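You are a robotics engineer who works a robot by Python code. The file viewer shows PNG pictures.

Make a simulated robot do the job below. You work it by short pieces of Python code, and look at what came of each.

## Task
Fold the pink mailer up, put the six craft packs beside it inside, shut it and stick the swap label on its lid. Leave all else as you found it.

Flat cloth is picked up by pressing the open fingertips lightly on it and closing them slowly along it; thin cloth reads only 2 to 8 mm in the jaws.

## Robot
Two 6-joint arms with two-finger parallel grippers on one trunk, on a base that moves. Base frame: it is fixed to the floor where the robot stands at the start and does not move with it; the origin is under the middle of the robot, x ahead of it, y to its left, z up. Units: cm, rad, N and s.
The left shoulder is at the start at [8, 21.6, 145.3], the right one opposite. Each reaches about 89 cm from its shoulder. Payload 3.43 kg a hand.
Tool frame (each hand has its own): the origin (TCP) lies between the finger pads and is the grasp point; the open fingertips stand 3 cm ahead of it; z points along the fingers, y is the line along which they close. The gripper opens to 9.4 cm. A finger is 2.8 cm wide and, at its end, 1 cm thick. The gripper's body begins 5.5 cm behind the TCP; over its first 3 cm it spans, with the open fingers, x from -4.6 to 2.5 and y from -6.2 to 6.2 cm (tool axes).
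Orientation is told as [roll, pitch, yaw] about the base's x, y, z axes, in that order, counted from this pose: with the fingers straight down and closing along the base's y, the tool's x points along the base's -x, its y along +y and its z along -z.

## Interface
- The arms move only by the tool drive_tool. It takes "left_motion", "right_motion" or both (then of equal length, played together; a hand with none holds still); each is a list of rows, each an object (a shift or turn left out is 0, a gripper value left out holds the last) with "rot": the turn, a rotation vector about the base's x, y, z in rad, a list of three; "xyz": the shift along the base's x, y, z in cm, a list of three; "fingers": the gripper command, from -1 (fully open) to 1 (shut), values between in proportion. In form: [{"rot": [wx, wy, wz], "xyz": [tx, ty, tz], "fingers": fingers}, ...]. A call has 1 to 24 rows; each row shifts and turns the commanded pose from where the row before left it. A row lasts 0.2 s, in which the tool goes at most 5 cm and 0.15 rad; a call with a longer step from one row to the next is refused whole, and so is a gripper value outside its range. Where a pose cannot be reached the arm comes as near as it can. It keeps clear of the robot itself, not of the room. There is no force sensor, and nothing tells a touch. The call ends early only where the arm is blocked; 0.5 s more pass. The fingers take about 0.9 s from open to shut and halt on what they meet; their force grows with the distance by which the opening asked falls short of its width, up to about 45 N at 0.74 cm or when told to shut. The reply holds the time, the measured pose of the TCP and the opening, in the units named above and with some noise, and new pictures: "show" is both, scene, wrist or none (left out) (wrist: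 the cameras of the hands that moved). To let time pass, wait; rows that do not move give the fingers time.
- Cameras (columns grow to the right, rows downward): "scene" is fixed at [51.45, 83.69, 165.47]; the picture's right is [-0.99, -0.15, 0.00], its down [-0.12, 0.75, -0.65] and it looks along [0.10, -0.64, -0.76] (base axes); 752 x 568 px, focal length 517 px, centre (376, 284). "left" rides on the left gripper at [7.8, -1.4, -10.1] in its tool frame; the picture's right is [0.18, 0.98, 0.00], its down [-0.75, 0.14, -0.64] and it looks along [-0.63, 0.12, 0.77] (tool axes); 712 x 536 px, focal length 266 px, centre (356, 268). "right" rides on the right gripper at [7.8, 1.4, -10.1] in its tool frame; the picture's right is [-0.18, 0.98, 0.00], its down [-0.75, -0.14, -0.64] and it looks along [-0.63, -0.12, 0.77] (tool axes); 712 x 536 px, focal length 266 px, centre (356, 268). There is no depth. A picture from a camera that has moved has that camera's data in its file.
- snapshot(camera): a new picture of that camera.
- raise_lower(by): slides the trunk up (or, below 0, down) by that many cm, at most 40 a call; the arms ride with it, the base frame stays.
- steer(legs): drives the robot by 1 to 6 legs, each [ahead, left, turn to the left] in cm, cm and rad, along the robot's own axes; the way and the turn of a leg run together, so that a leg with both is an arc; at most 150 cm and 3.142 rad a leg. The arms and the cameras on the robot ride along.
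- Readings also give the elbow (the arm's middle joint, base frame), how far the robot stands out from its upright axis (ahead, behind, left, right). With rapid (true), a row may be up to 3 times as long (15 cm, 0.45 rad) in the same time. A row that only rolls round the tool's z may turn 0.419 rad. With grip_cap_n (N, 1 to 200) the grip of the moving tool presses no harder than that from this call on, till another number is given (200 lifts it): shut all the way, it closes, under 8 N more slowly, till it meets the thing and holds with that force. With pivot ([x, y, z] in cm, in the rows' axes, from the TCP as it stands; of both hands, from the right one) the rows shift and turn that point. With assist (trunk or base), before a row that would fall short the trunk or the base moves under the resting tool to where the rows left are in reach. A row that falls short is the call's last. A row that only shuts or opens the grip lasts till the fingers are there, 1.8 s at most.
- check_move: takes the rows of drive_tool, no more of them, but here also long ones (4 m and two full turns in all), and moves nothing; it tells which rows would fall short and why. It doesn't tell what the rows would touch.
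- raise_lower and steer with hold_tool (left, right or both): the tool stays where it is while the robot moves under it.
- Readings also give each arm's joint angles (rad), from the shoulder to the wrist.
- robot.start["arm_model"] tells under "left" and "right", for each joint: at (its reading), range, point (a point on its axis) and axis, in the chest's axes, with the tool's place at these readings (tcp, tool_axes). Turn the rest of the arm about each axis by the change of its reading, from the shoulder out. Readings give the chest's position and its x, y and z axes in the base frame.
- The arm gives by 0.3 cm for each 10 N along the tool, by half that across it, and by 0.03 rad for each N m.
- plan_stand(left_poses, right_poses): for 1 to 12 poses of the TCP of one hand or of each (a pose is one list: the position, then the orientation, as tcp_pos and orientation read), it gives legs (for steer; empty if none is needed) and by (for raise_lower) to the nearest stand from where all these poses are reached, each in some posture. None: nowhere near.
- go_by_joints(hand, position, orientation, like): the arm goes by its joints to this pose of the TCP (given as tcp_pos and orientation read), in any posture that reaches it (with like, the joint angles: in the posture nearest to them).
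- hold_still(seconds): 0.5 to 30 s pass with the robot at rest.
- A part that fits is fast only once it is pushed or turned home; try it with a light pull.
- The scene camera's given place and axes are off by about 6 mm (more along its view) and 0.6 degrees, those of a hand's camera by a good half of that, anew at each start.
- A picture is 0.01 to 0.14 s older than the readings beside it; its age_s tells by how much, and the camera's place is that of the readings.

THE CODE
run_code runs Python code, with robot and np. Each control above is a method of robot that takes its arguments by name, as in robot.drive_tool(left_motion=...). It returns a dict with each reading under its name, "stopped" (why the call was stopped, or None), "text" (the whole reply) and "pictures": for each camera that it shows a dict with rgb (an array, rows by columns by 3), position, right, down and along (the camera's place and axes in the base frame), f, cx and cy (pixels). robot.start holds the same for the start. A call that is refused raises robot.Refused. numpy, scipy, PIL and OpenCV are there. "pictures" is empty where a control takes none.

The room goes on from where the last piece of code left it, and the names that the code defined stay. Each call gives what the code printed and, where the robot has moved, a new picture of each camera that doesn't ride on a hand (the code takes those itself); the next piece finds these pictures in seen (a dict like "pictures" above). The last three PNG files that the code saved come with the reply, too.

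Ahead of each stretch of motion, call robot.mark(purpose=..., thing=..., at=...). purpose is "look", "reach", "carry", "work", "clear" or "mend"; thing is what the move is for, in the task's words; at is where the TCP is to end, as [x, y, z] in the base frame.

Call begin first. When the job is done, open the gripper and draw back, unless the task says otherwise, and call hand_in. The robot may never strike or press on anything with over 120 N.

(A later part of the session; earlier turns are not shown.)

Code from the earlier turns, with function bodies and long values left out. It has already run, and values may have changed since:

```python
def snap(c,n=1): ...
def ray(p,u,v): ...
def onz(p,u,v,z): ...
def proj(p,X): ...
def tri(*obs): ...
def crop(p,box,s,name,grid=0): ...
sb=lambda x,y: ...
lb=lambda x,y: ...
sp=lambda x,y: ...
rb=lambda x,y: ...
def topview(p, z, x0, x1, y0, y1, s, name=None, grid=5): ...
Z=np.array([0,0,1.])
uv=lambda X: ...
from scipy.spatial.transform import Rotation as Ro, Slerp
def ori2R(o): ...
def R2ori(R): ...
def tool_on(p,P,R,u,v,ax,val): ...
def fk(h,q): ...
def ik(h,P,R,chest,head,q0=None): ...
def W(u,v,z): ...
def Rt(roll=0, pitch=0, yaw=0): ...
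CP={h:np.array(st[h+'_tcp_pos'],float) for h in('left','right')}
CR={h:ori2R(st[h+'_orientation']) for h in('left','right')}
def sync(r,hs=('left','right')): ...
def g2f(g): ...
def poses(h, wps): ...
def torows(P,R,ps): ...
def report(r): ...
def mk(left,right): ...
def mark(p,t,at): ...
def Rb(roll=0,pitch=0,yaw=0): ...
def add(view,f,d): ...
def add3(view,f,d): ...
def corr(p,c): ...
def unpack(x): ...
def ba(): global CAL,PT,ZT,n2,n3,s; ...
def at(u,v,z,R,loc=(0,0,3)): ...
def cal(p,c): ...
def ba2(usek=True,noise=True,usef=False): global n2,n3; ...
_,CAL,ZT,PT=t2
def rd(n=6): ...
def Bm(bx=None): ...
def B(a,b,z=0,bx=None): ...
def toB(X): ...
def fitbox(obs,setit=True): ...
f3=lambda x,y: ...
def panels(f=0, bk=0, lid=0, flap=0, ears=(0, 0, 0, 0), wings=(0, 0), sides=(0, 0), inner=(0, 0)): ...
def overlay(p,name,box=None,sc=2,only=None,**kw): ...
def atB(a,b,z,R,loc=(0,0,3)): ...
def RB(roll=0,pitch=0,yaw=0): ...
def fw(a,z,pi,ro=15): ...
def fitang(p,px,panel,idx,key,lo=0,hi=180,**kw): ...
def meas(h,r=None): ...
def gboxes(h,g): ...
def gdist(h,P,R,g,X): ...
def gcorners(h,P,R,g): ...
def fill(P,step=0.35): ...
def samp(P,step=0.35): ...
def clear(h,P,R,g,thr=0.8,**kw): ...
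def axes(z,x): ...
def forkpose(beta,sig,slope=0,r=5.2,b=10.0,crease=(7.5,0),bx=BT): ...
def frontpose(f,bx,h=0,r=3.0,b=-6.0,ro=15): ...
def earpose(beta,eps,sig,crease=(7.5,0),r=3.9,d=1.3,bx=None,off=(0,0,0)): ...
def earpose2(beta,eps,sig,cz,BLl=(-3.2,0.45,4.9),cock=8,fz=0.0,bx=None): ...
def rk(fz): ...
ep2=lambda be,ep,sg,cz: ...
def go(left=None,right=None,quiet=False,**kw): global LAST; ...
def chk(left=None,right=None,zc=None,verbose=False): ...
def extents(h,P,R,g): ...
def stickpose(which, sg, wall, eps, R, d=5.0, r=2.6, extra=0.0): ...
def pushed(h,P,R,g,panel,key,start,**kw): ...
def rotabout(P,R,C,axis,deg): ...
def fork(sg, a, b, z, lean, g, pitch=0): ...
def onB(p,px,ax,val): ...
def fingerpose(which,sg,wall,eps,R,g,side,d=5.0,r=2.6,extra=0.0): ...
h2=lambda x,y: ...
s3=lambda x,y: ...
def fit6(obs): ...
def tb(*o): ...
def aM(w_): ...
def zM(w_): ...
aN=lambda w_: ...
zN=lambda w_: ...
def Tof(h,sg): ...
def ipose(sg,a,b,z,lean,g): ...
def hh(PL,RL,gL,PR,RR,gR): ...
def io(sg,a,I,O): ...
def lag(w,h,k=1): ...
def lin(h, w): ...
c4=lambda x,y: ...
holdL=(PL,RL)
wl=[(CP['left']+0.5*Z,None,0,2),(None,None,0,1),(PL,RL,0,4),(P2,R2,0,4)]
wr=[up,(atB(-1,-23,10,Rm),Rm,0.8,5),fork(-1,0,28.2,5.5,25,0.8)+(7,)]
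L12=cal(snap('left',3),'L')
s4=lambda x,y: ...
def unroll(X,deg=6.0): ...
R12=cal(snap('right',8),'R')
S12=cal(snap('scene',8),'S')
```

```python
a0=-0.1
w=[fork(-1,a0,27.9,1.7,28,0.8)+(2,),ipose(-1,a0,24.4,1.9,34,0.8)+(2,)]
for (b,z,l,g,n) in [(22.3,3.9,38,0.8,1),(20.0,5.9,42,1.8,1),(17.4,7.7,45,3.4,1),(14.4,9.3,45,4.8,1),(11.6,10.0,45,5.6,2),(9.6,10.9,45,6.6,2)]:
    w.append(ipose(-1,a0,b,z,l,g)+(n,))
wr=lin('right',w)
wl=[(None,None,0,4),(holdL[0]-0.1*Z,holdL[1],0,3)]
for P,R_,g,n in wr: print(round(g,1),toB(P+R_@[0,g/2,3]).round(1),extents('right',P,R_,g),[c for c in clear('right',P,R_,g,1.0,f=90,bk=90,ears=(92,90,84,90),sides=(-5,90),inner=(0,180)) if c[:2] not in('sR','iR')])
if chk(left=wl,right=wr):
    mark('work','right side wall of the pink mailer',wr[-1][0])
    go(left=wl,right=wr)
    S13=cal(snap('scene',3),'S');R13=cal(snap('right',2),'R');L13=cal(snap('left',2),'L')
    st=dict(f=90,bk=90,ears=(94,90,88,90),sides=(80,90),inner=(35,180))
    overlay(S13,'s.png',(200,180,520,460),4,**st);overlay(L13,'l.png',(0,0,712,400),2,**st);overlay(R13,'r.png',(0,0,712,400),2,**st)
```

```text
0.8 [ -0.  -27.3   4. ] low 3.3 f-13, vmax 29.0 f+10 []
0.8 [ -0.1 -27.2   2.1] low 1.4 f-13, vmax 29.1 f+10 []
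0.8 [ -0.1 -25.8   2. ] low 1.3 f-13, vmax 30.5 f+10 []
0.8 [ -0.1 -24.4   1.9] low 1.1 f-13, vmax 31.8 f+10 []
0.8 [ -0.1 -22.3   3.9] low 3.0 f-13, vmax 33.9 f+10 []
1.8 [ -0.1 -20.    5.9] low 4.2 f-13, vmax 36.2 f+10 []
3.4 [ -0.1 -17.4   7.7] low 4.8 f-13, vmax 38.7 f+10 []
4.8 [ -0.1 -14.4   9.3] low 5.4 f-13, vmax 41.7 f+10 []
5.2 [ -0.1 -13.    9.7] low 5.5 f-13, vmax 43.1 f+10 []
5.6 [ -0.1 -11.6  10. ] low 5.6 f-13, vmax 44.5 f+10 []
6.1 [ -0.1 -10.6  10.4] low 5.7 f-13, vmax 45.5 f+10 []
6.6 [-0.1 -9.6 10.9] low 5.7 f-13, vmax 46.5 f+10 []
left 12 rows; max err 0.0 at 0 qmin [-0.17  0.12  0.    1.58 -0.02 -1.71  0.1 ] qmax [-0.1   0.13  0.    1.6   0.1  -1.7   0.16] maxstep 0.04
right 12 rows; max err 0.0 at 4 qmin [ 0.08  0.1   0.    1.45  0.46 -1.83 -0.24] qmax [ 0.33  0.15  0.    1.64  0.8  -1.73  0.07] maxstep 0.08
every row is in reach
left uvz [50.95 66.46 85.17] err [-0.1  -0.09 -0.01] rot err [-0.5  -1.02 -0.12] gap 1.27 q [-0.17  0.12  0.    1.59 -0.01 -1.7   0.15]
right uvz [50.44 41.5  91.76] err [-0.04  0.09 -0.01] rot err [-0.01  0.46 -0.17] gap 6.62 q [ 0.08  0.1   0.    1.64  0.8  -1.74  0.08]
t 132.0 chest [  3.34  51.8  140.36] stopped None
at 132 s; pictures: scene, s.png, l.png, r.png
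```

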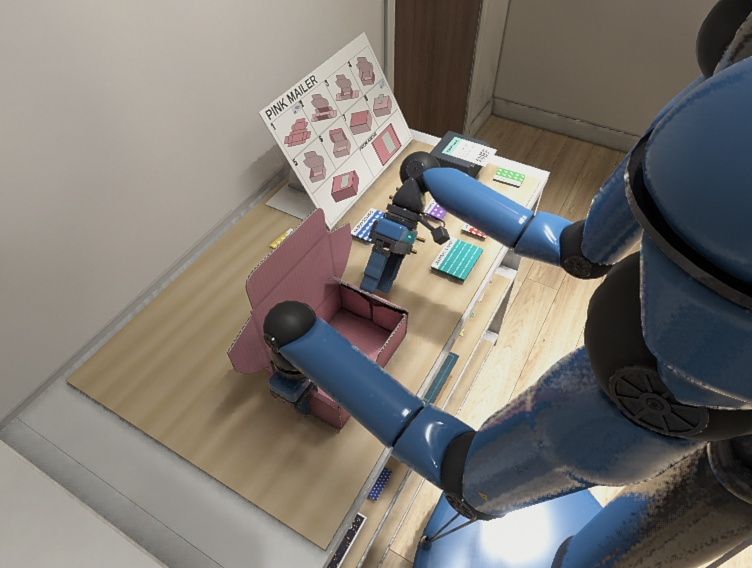

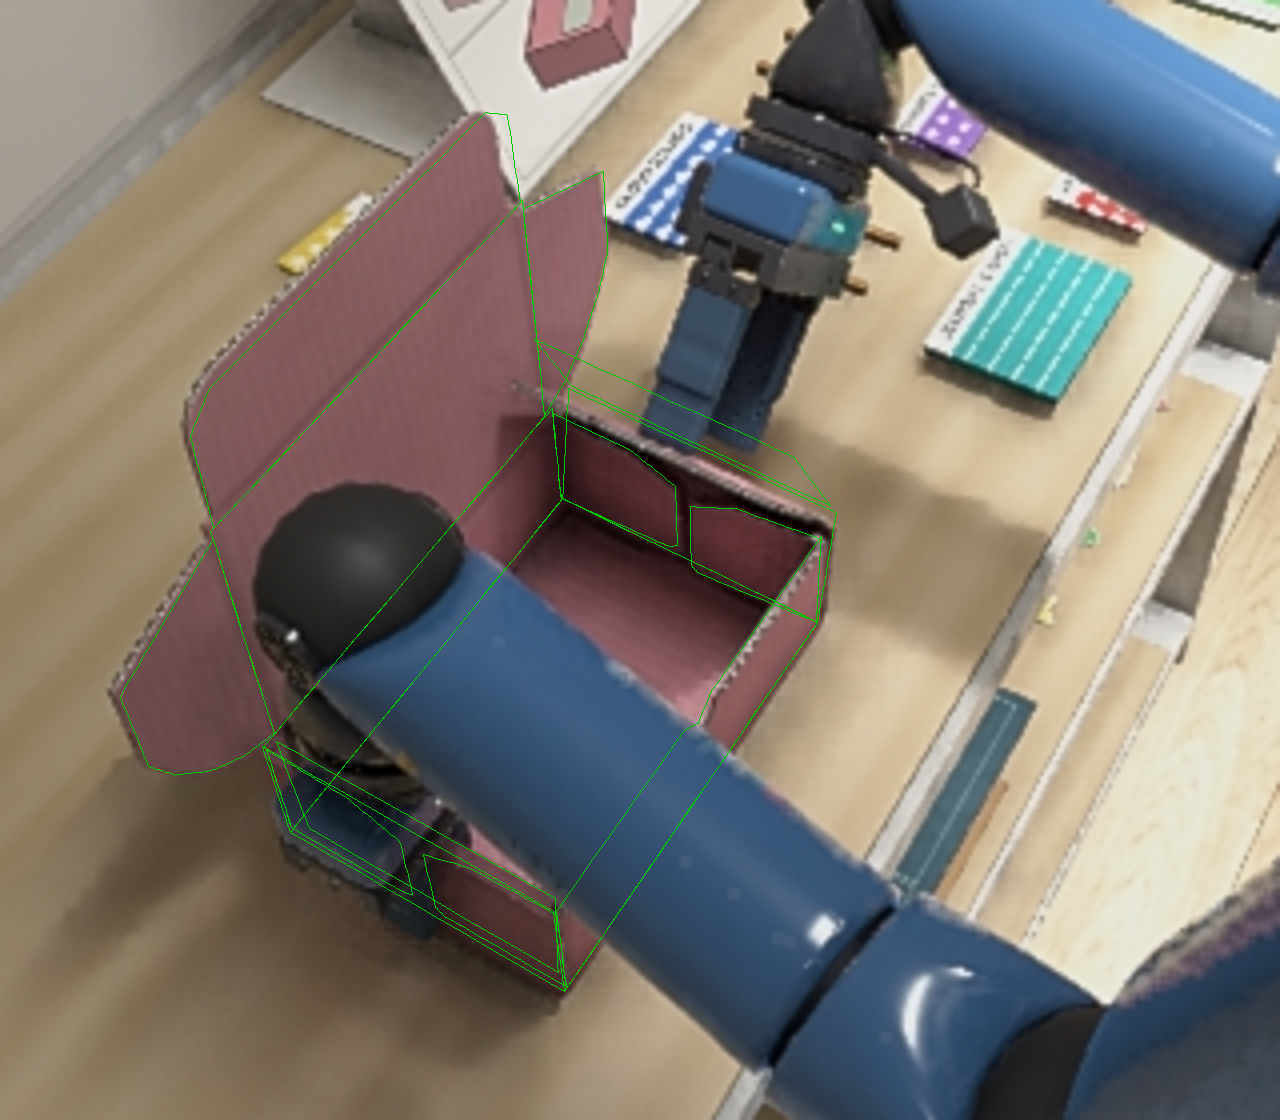

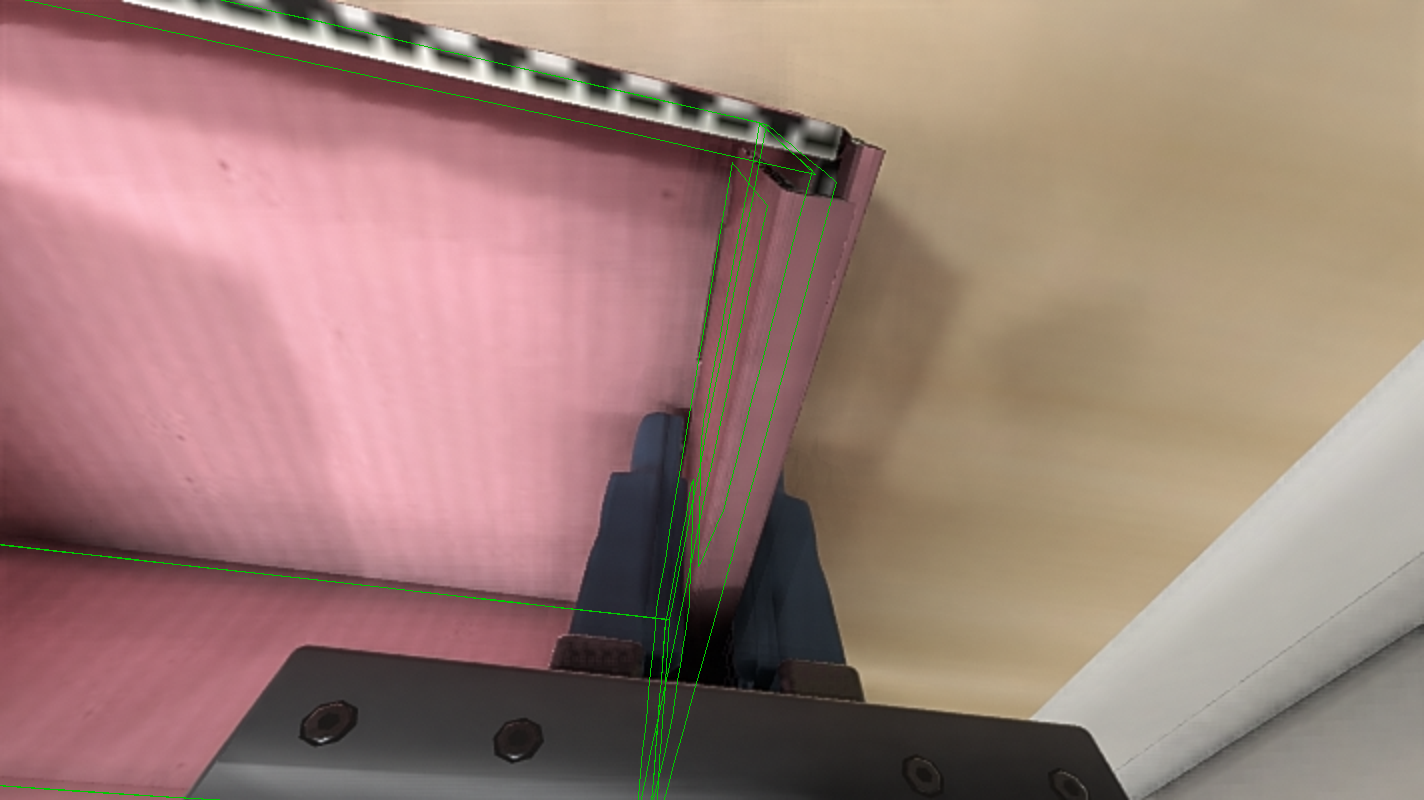

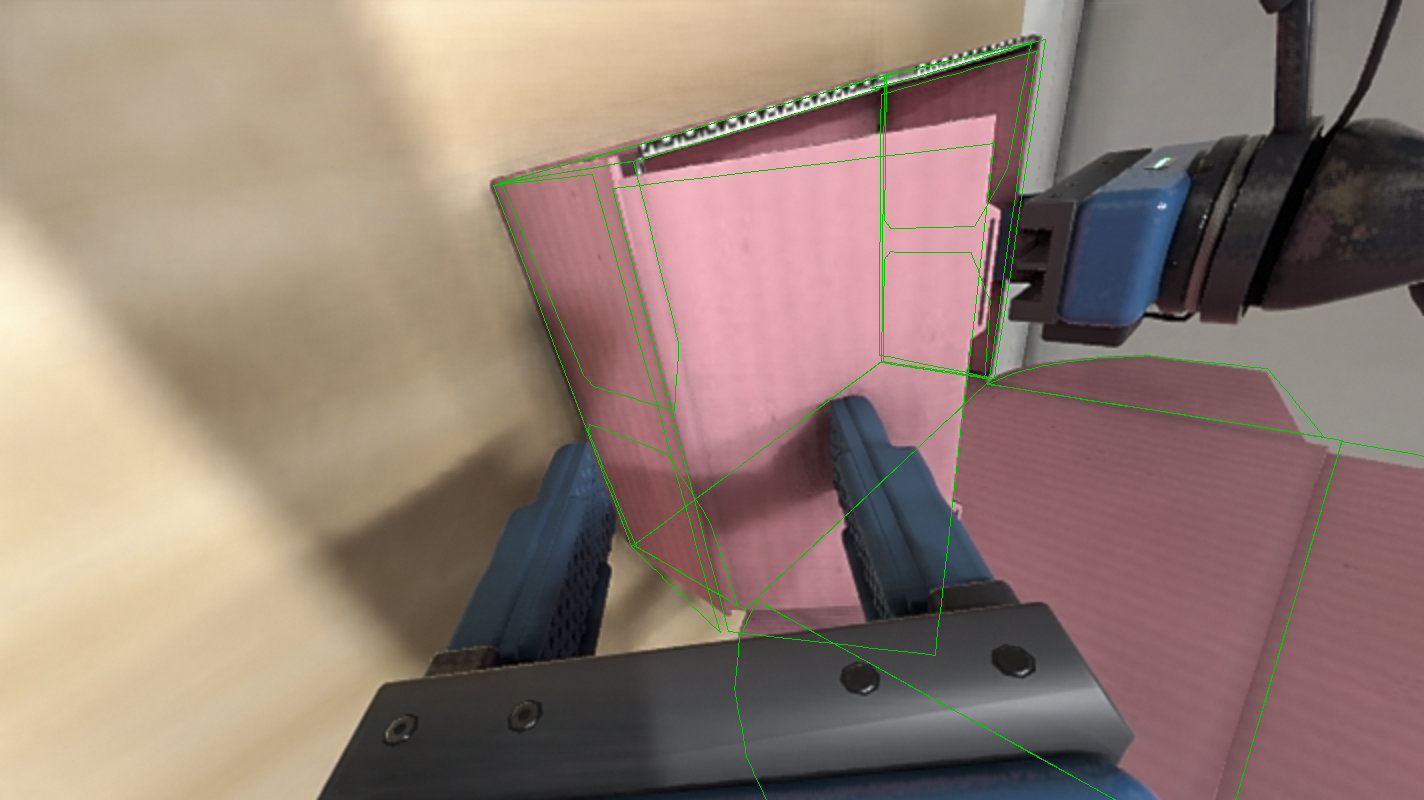

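```python
a0=-0.1
wr=lin('right',[io(-1,a0,(7.8,11.2),(12.8,6.2))+(1,),io(-1,a0,(6.1,10.3),(11.6,5.5))+(2,),io(-1,a0,(5.4,7.6),(11.6,4.8))+(3,),io(-1,a0,(5.7,4.75),(11.55,3.45))+(3,),io(-1,a0,(7.6,2.3),(11.55,2.0))+(3,)])
wr=lag(wr,'right')
for P,R_,g,n in wr: print(round(g,2),toB(P+R_@[0,g/2,3]).round(1),toB(P+R_@[0,-g/2,3]).round(1),[c for c in clear('right',P,R_,g,1.0,f=90,bk=90,ears=(92,90,90,90),sides=(-5,90),inner=(0,180)) if c[:2] not in('sR','iR')],hh(CP['left'],CR['left'],1.3,P,R_,g))
if chk(right=wr):
    mark('work','right inner wall of the pink mailer',wr[-1][0])
    go(right=wr)
    S13=cal(snap('scene',3),'S');R13=cal(snap('right',2),'R');L13=cal(snap('left',2),'L')
    st=dict(f=89,bk=90,ears=(90,90,90,90),sides=(89,90),inner=(150,180))
    overlay(S13,'s.png',(200,180,520,460),4,**st);crop(L13,(0,0,712,400),2,'l.png');overlay(R13,'r.png',(0,0,712,400),2,**st)
```

```text
6.6 [-0.1 -8.  11. ] [ -0.1 -12.6   6.4] [] 13.0
7.07 [-0.1 -7.  10.7] [ -0.1 -12.2   5.9] [] 12.1
7.19 [-0.1 -6.1 10.3] [ -0.1 -11.6   5.5] ['eFR-f-1 0.7', 'eBR-f-1 0.5'] 11.2
7.3 [-0.1 -5.7  9.4] [ -0.1 -11.7   5.2] ['eFR-f-1 0.9', 'eBR-f-1 0.6'] 10.8
7.13 [-0.1 -5.5  8.5] [ -0.1 -11.7   5. ] ['eFR-f-1 0.9', 'eBR-f-1 0.6'] 10.5
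6.97 [-0.1 -5.3  7.6] [ -0.1 -11.7   4.8] ['eFR-f-1 0.8', 'eBR-f-1 0.6'] 10.4
6.8 [-0.1 -5.3  6.7] [ -0.1 -11.7   4.3] ['eFR-f-1 0.9', 'eBR-f-1 0.7'] 10.6
6.53 [-0.1 -5.4  5.7] [ -0.1 -11.7   3.9] ['eFR-f-1 0.9', 'eBR-f-1 0.7'] 10.6
6.26 [-0.1 -5.6  4.8] [ -0.1 -11.7   3.4] ['eFR-f-1 0.8', 'eBR-f-1 0.6'] 10.7
5.99 [-0.1 -6.   4. ] [ -0.1 -11.9   2.9] ['eBR-f-1 0.8'] 10.8
5.32 [-0.1 -6.6  3.1] [ -0.1 -11.9   2.5] ['eBR-f-1 0.8'] 10.7
4.64 [-0.1 -7.3  2.3] [ -0.1 -11.9   2. ] ['eBR-f-1 0.8'] 10.6
3.96 [-0.1 -7.6  2.3] [ -0.1 -11.6   2. ] ['eFR-f-1 0.7', 'eBR-f-1 0.5'] 10.6
right 13 rows; max err 0.0 at 11 qmin [-0.34  0.09  0.    1.56  0.07 -1.71  0.1 ] qmax [ 0.04  0.17  0.    1.69  0.79 -1.68  0.37] maxstep 0.1
every row is in reach
left uvz [50.96 66.42 85.18] err [-0.09 -0.13  0.  ] rot err [-0.5  -1.02 -0.06] gap 1.27 q [-0.17  0.12  0.    1.59 -0.01 -1.7   0.16]
right uvz [50.49 45.67 86.23] err [-0.06  0.01  0.01] rot err [ 0.25  0.34 -0.17] gap 3.98 q [-0.34  0.17  0.    1.56  0.08 -1.71  0.37]
t 135.1 chest [  3.33  51.78 140.36] stopped None
at 135 s; pictures: scene, s.png, l.png, r.png
```

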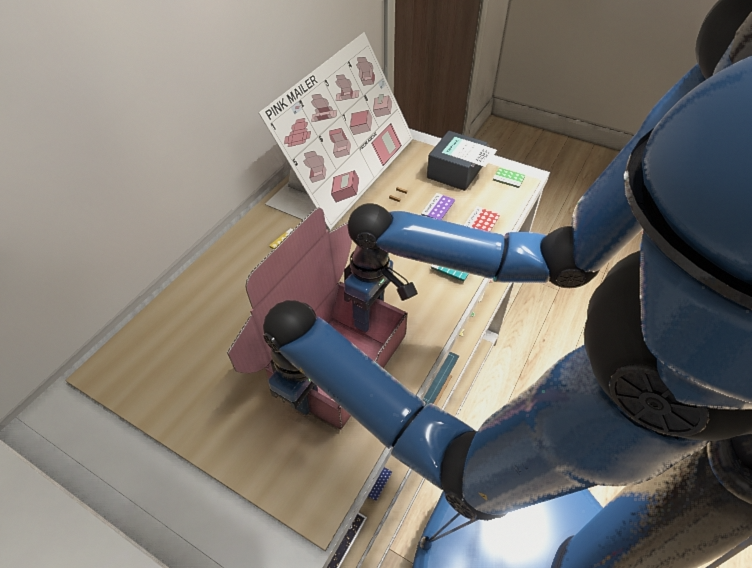

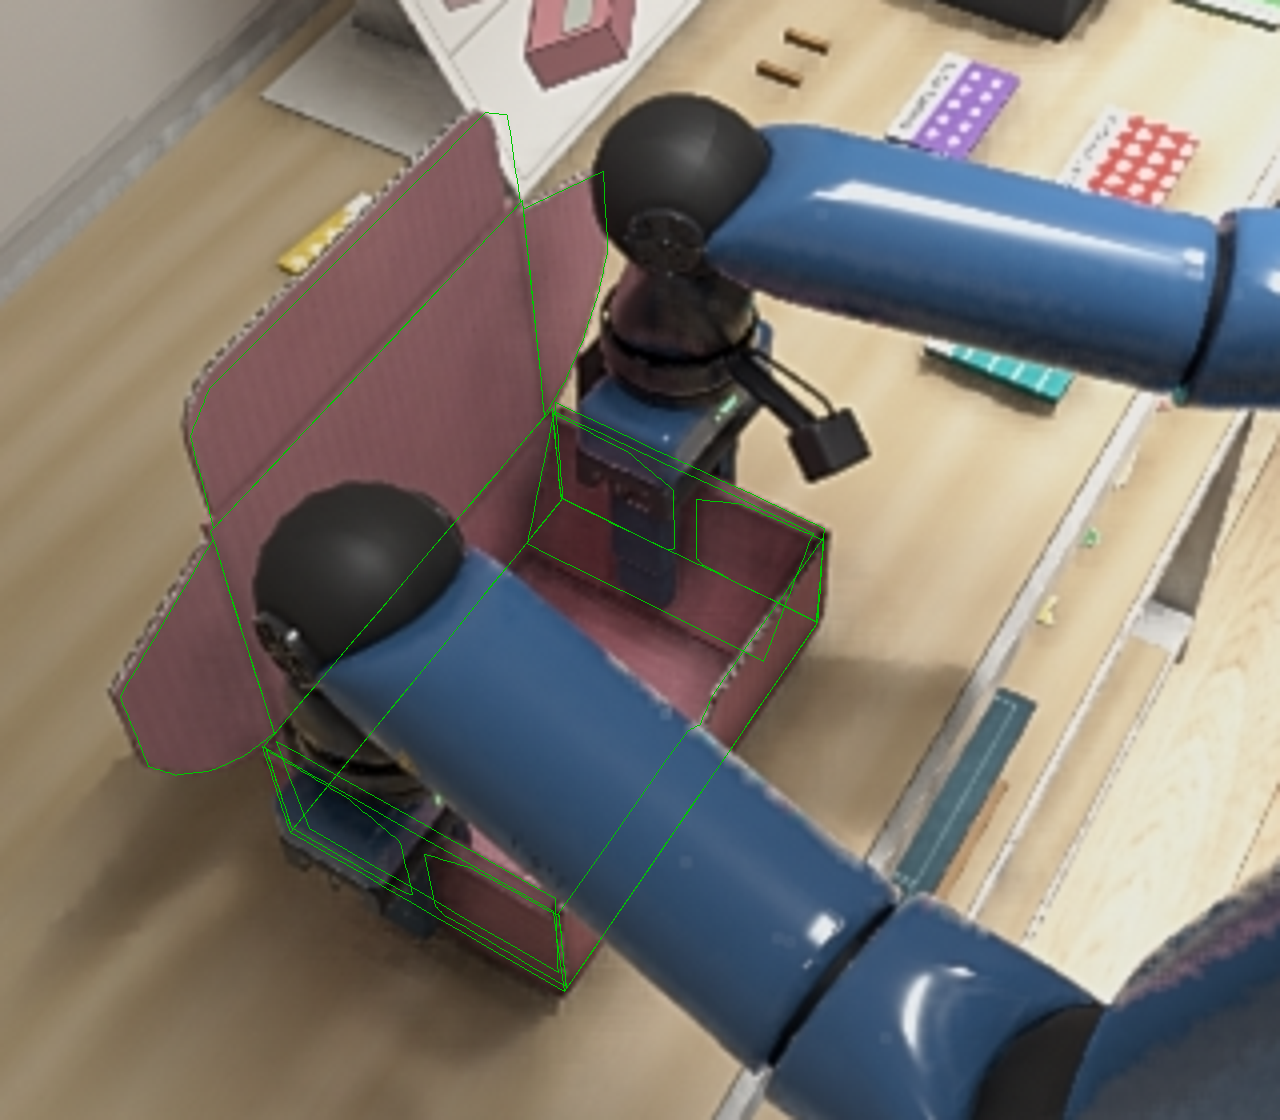

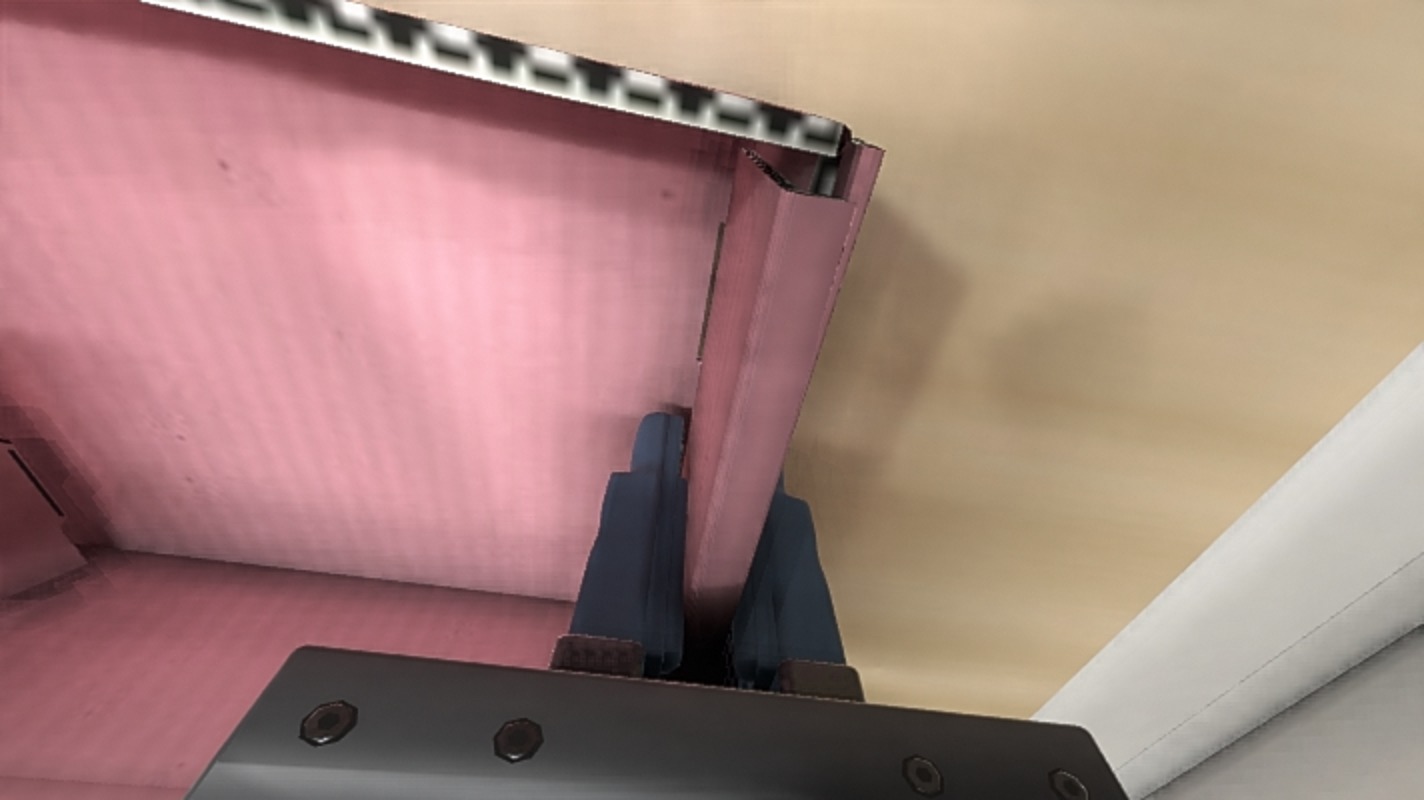

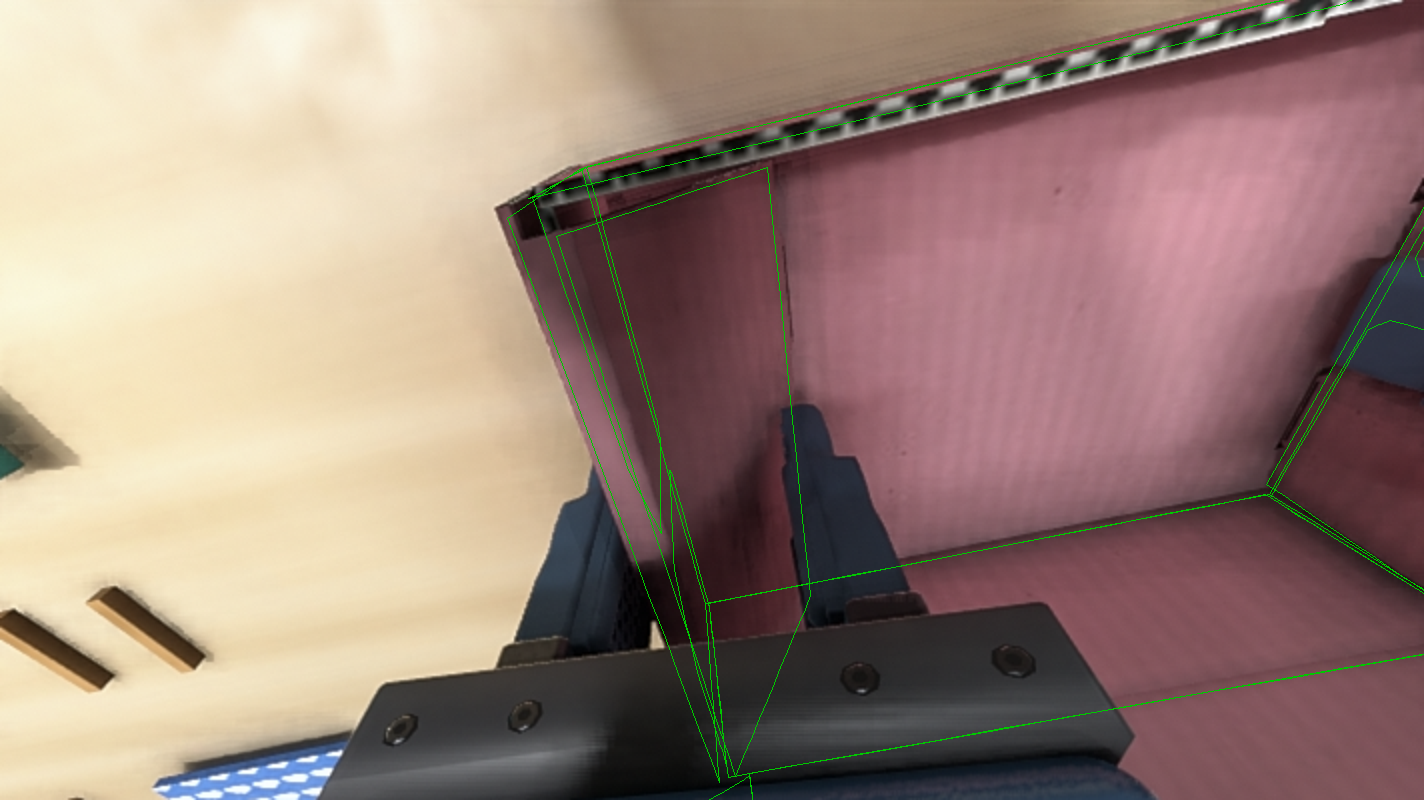

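```python
R1_=RB(1.5,0,0);R=RB(-0.5,0,0)
wr=[(atB(a0,-9.95,1.45,R1_),R1_,3.96,1),(atB(a0,-10.25,0.95,R),R,3.1,1),(atB(a0,-10.6,0.8,R),R,2.4,1),(atB(a0,-10.85,0.8,R),R,1.7,1),(atB(a0,-10.95,0.75,R),R,0,1),(None,None,0,3)]
mark('work','right inner wall of the pink mailer',wr[-2][0])
r=go(right=wr)
S13=cal(snap('scene',3),'S');R13=cal(snap('right',8),'R');L13=cal(snap('left',4),'L')
crop(R13,(200,20,460,360),4,'r2.png',20);crop(R13,(0,0,712,400),2,'r.png');crop(L13,(0,0,712,400),2,'l.png')
```

```text
left uvz [50.87 66.55 85.23] err [-0.18 -0.01  0.05] rot err [-0.5  -0.97  0.17] gap 1.27 q [-0.17  0.12  0.    1.59 -0.01 -1.7   0.16]
right uvz [50.61 44.61 85.39] err [0.09 0.07 0.56] rot err [0.04 0.06 0.17] gap 1.26 q [-0.36  0.18  0.    1.52 -0.01 -1.7   0.37]
t 136.8 chest [  3.23  51.75 140.52] stopped None
at 137 s; pictures: scene, r2.png, r.png, l.png
```

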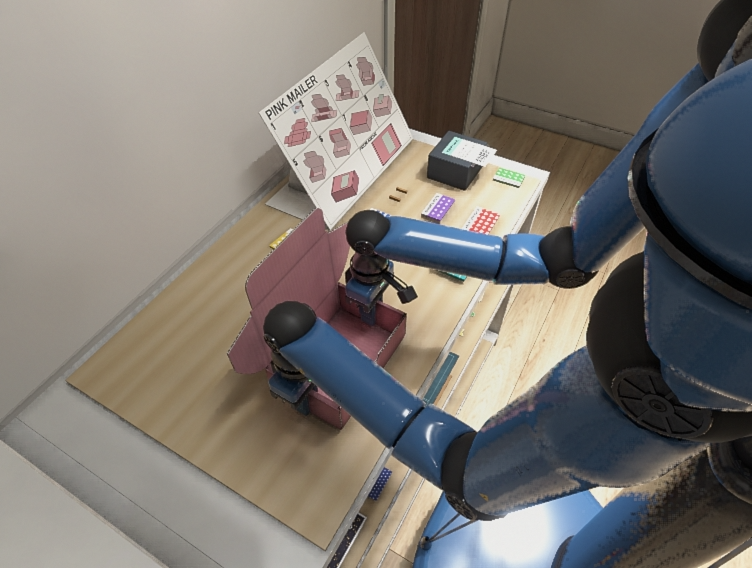

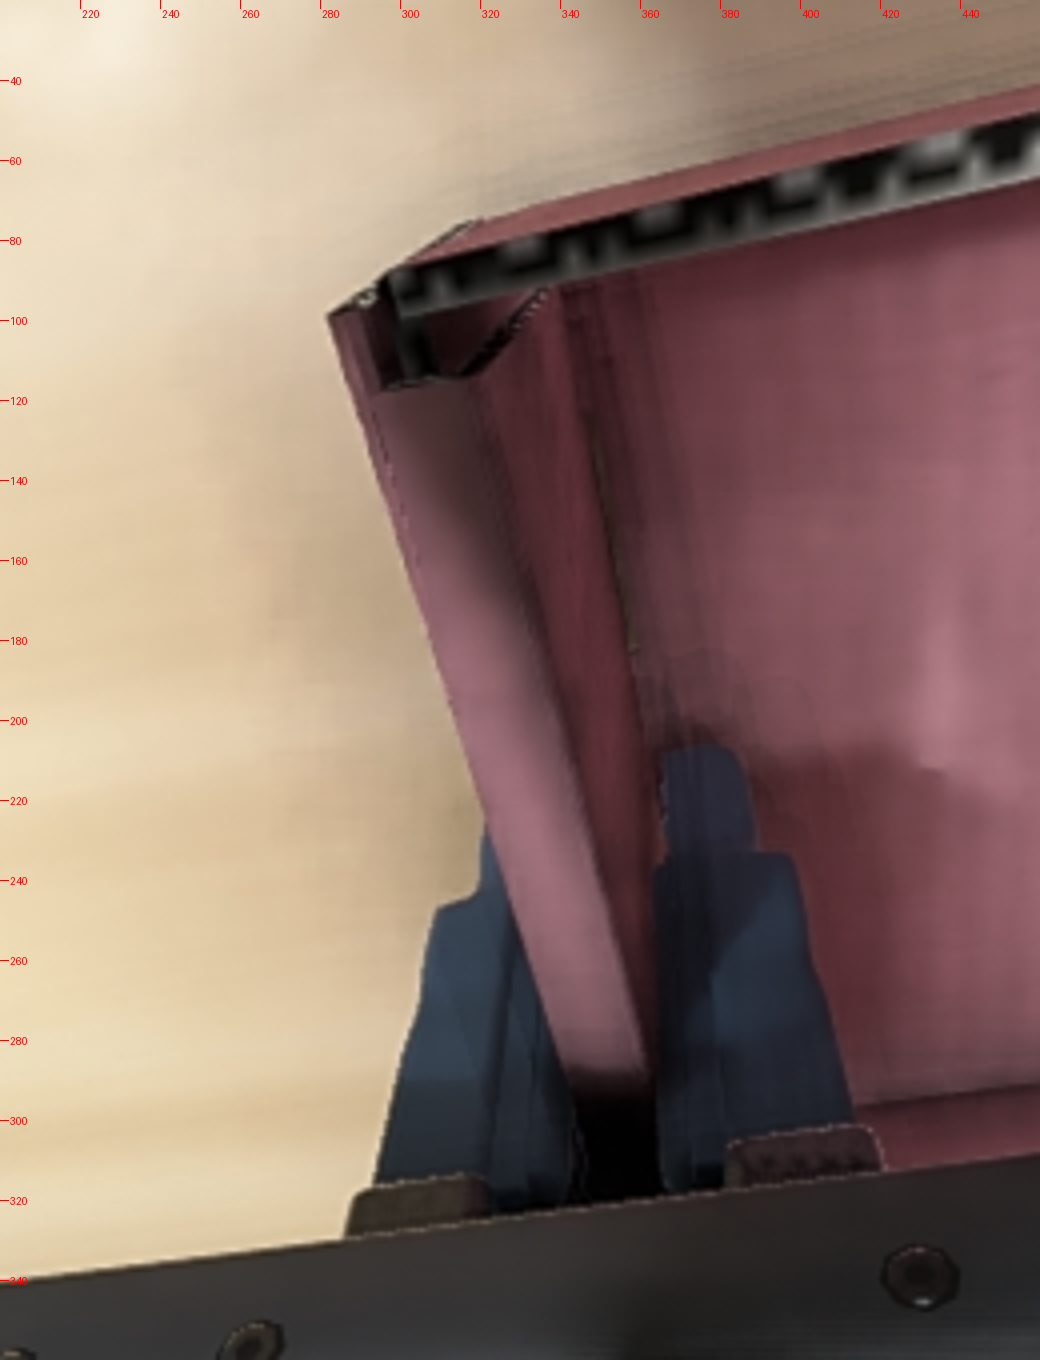

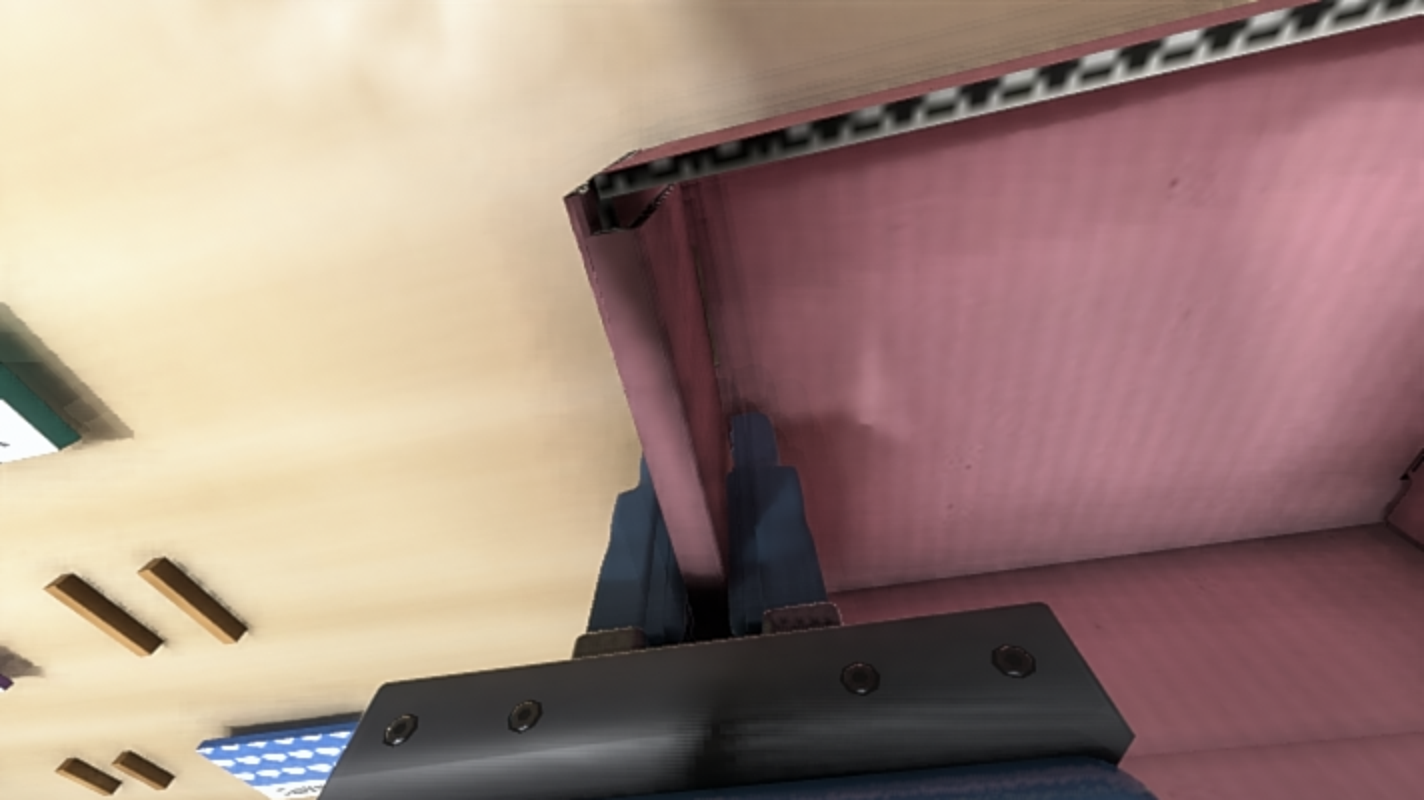

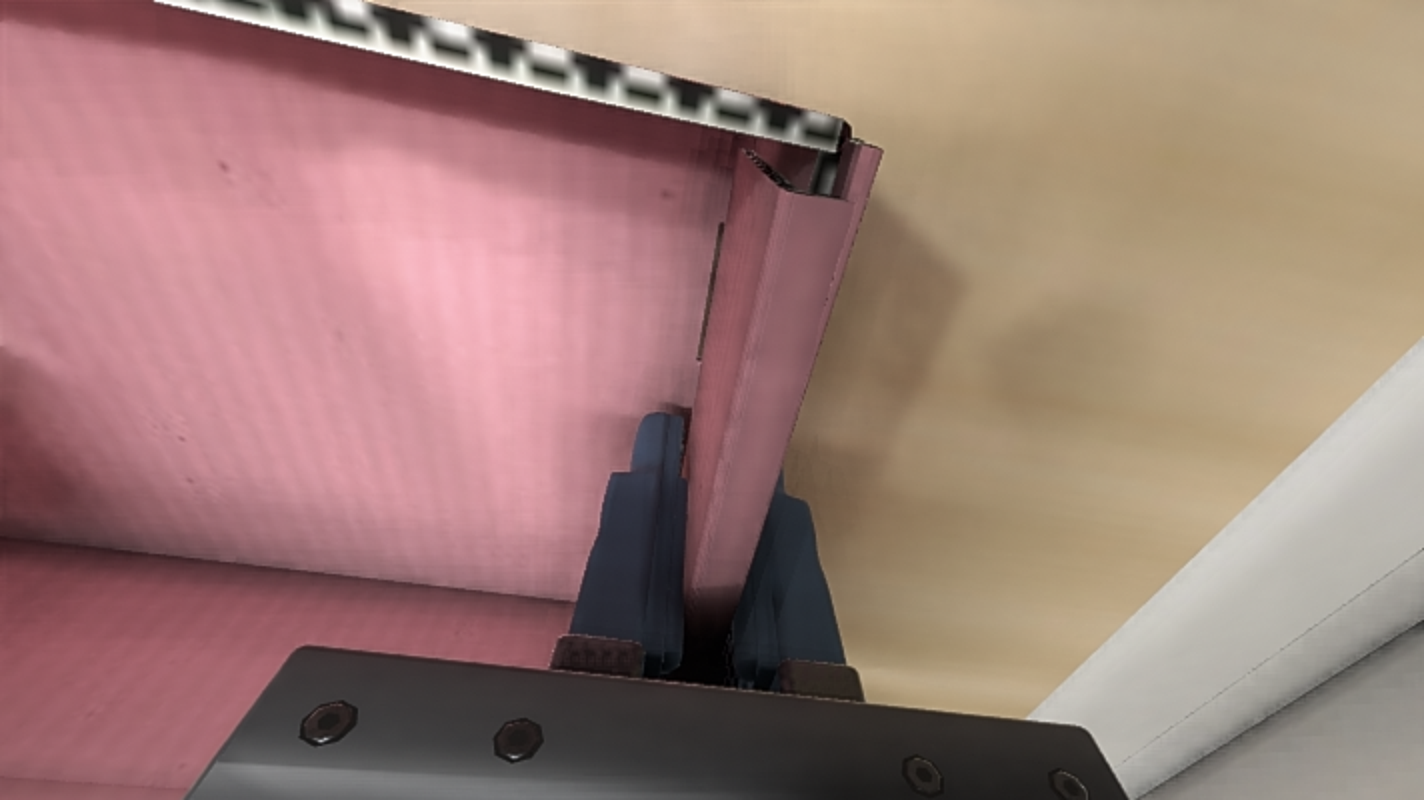

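```python
R=RB(0,0,0)
bl=toB(CP['left']+CR['left']@[0,0,3]);br=toB(CP['right']+CR['right']@[0,0,3]);print(bl,br)
wl=[(atB(0.1,bl[1],1.4,R),R,2.4,2),(atB(0.1,bl[1],8.6,R),R,2.4,3)]
wr=[(atB(0,br[1],1.4,R),R,2.4,2),(atB(0,br[1],8.6,R),R,2.4,3)]
mark('work','tops of the side walls of the pink mailer',wr[-1][0])
go(left=wl,right=wr)
S14=cal(snap('scene',4),'S');R14=cal(snap('right',6),'R');L14=cal(snap('left',6),'L')
st=dict(f=88,bk=89,ears=(90,90,90,90),sides=(90,90),inner=(180,180))
overlay(S14,'s.png',(200,180,520,460),4,**st);crop(R14,(200,0,712,340),2.8,'r.png',20);crop(L14,(0,0,512,340),2.8,'l.png',20)
```

```text
[ 0.03 11.15  1.1 ] [ -0.1  -10.95   0.75]
left uvz [50.99 66.45 92.52] err [-0.12 -0.16 -0.16] rot err [-0.12 -0.63  0.11] gap 2.39 q [-0.17  0.15  0.    1.79  0.   -1.93  0.15]
right uvz [50.46 44.6  92.59] err [-0.17  0.09 -0.09] rot err [ 0.18  0.23 -0.12] gap 2.39 q [-0.35  0.2   0.    1.72  0.01 -1.93  0.37]
t 138.3 chest [  3.3   51.74 140.48] stopped None
at 138 s; pictures: scene, s.png, r.png, l.png
```

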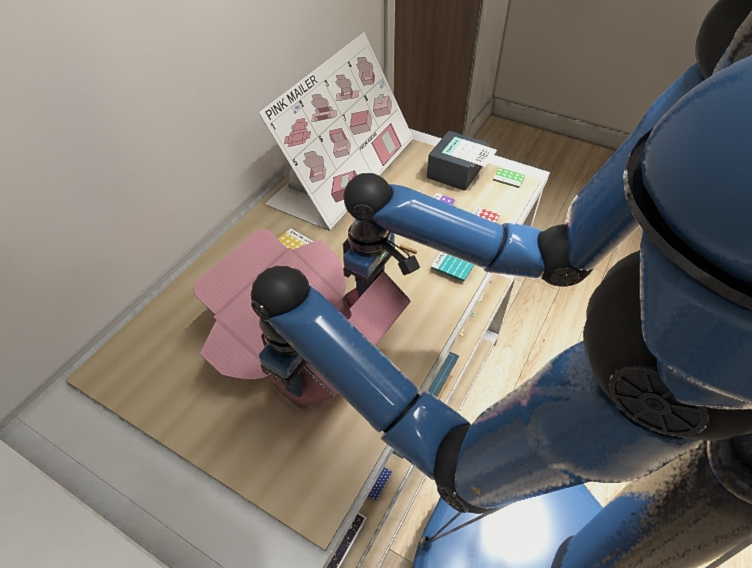

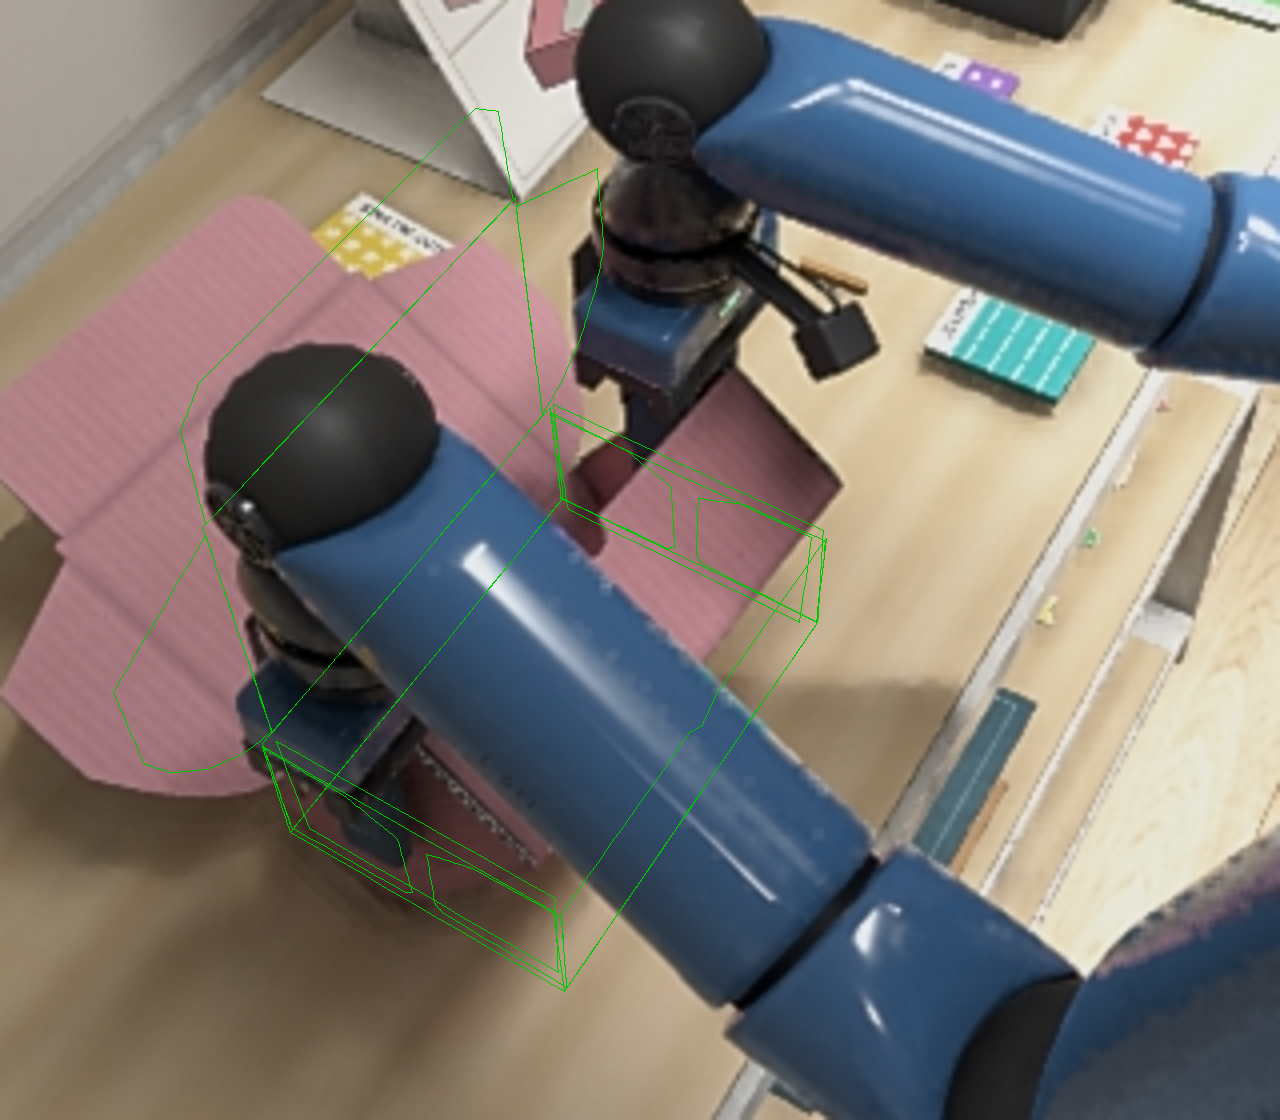

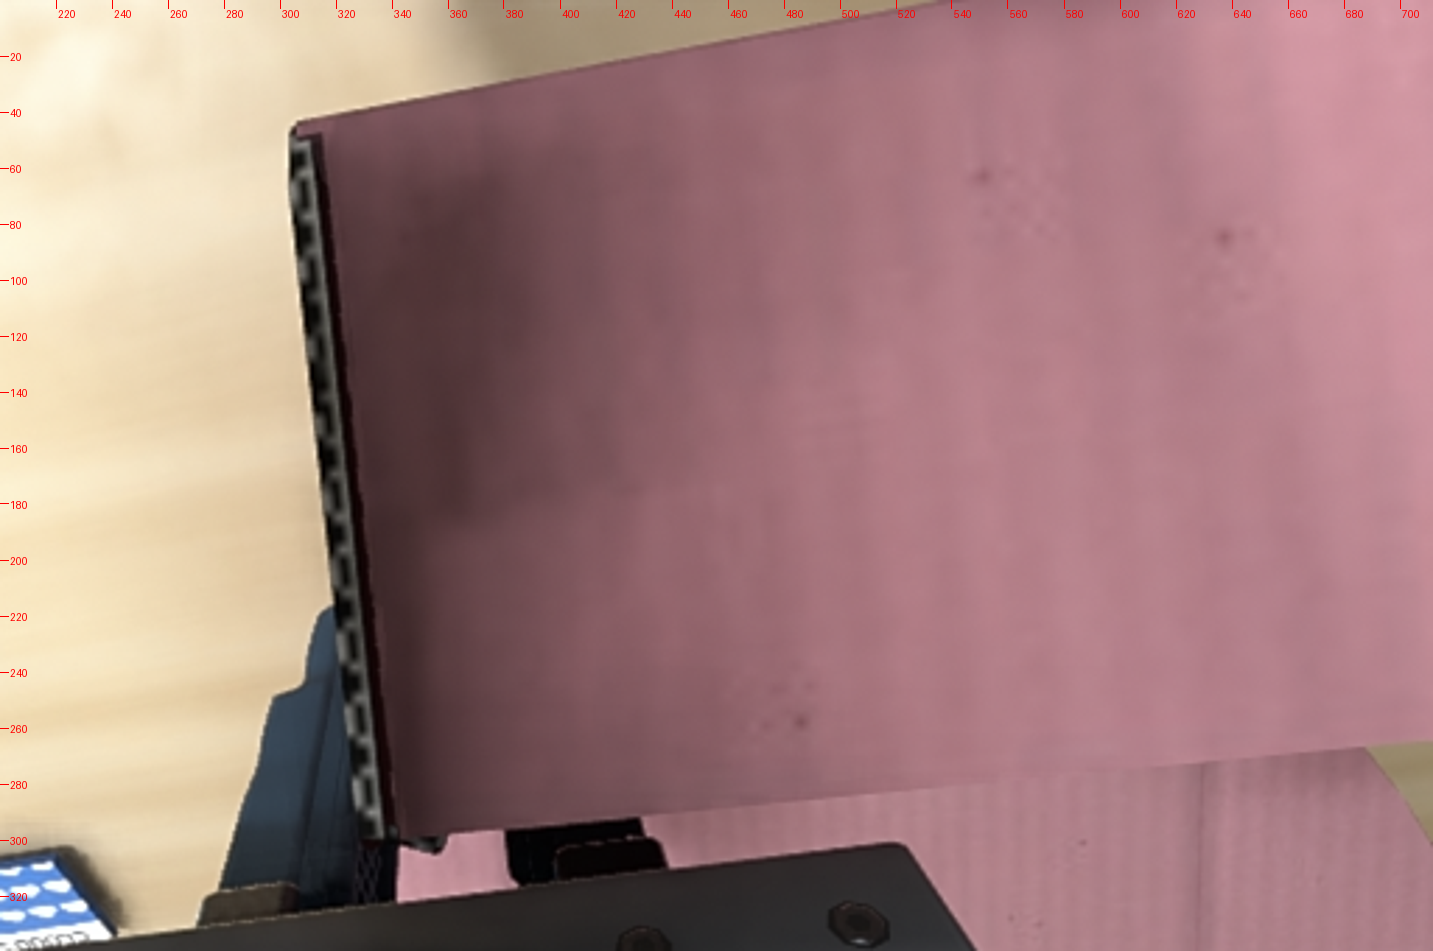

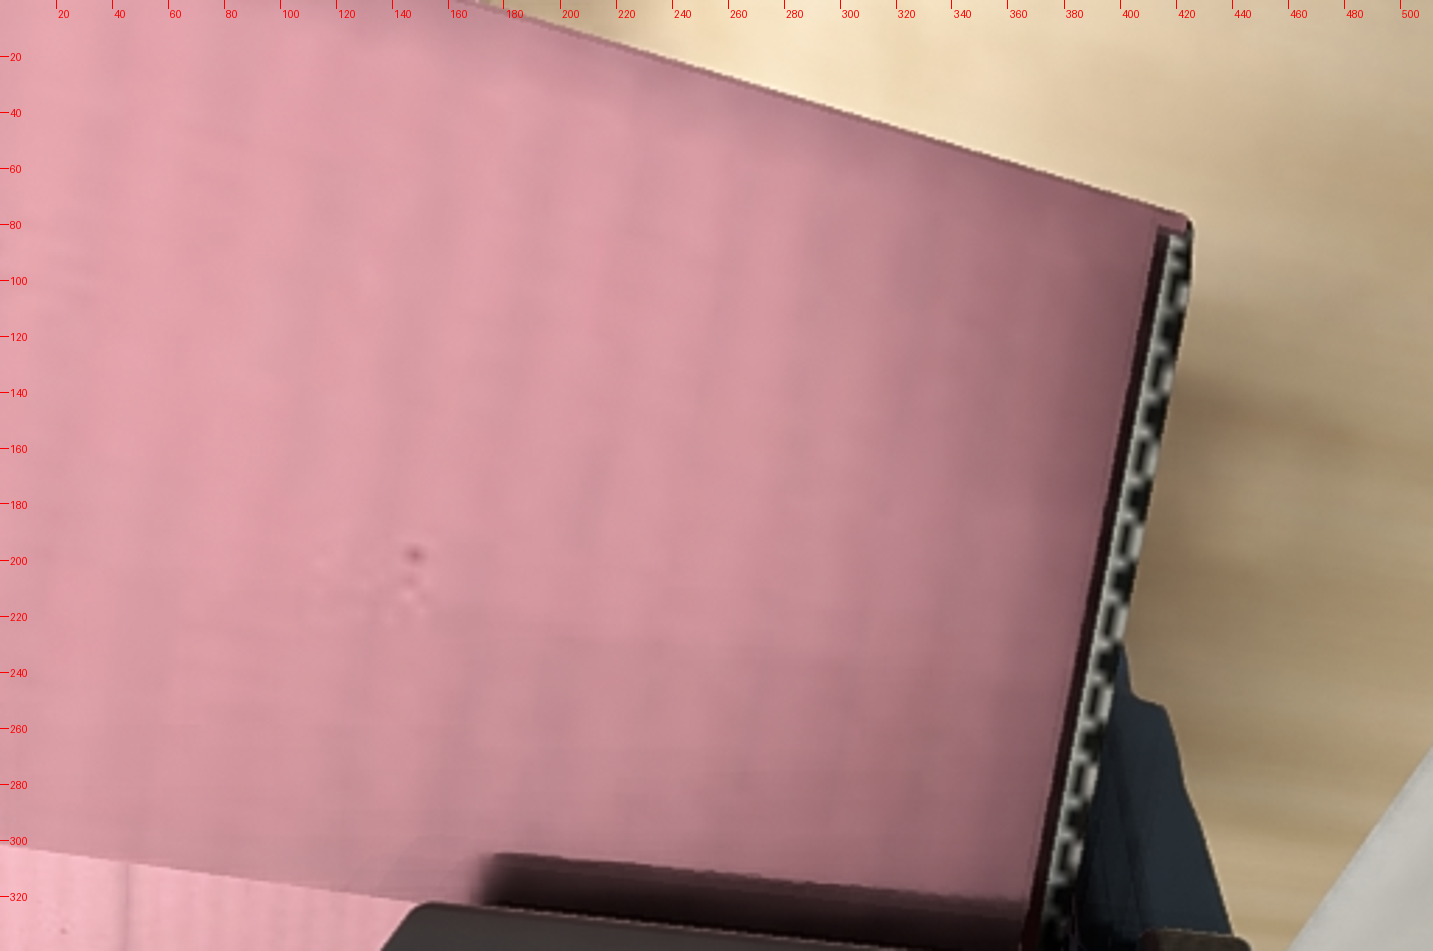

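```python
S14=cal(snap('scene',8),'S');R14=cal(snap('right',3),'R');L14=cal(snap('left',3),'L')
crop(S14,(170,200,450,440),5,'s.png',20);crop(R14,(0,0,712,536),2,'r.png');crop(L14,(0,0,712,536),2,'l.png')
```

```text
at 138 s; pictures: s.png, r.png, l.png
```

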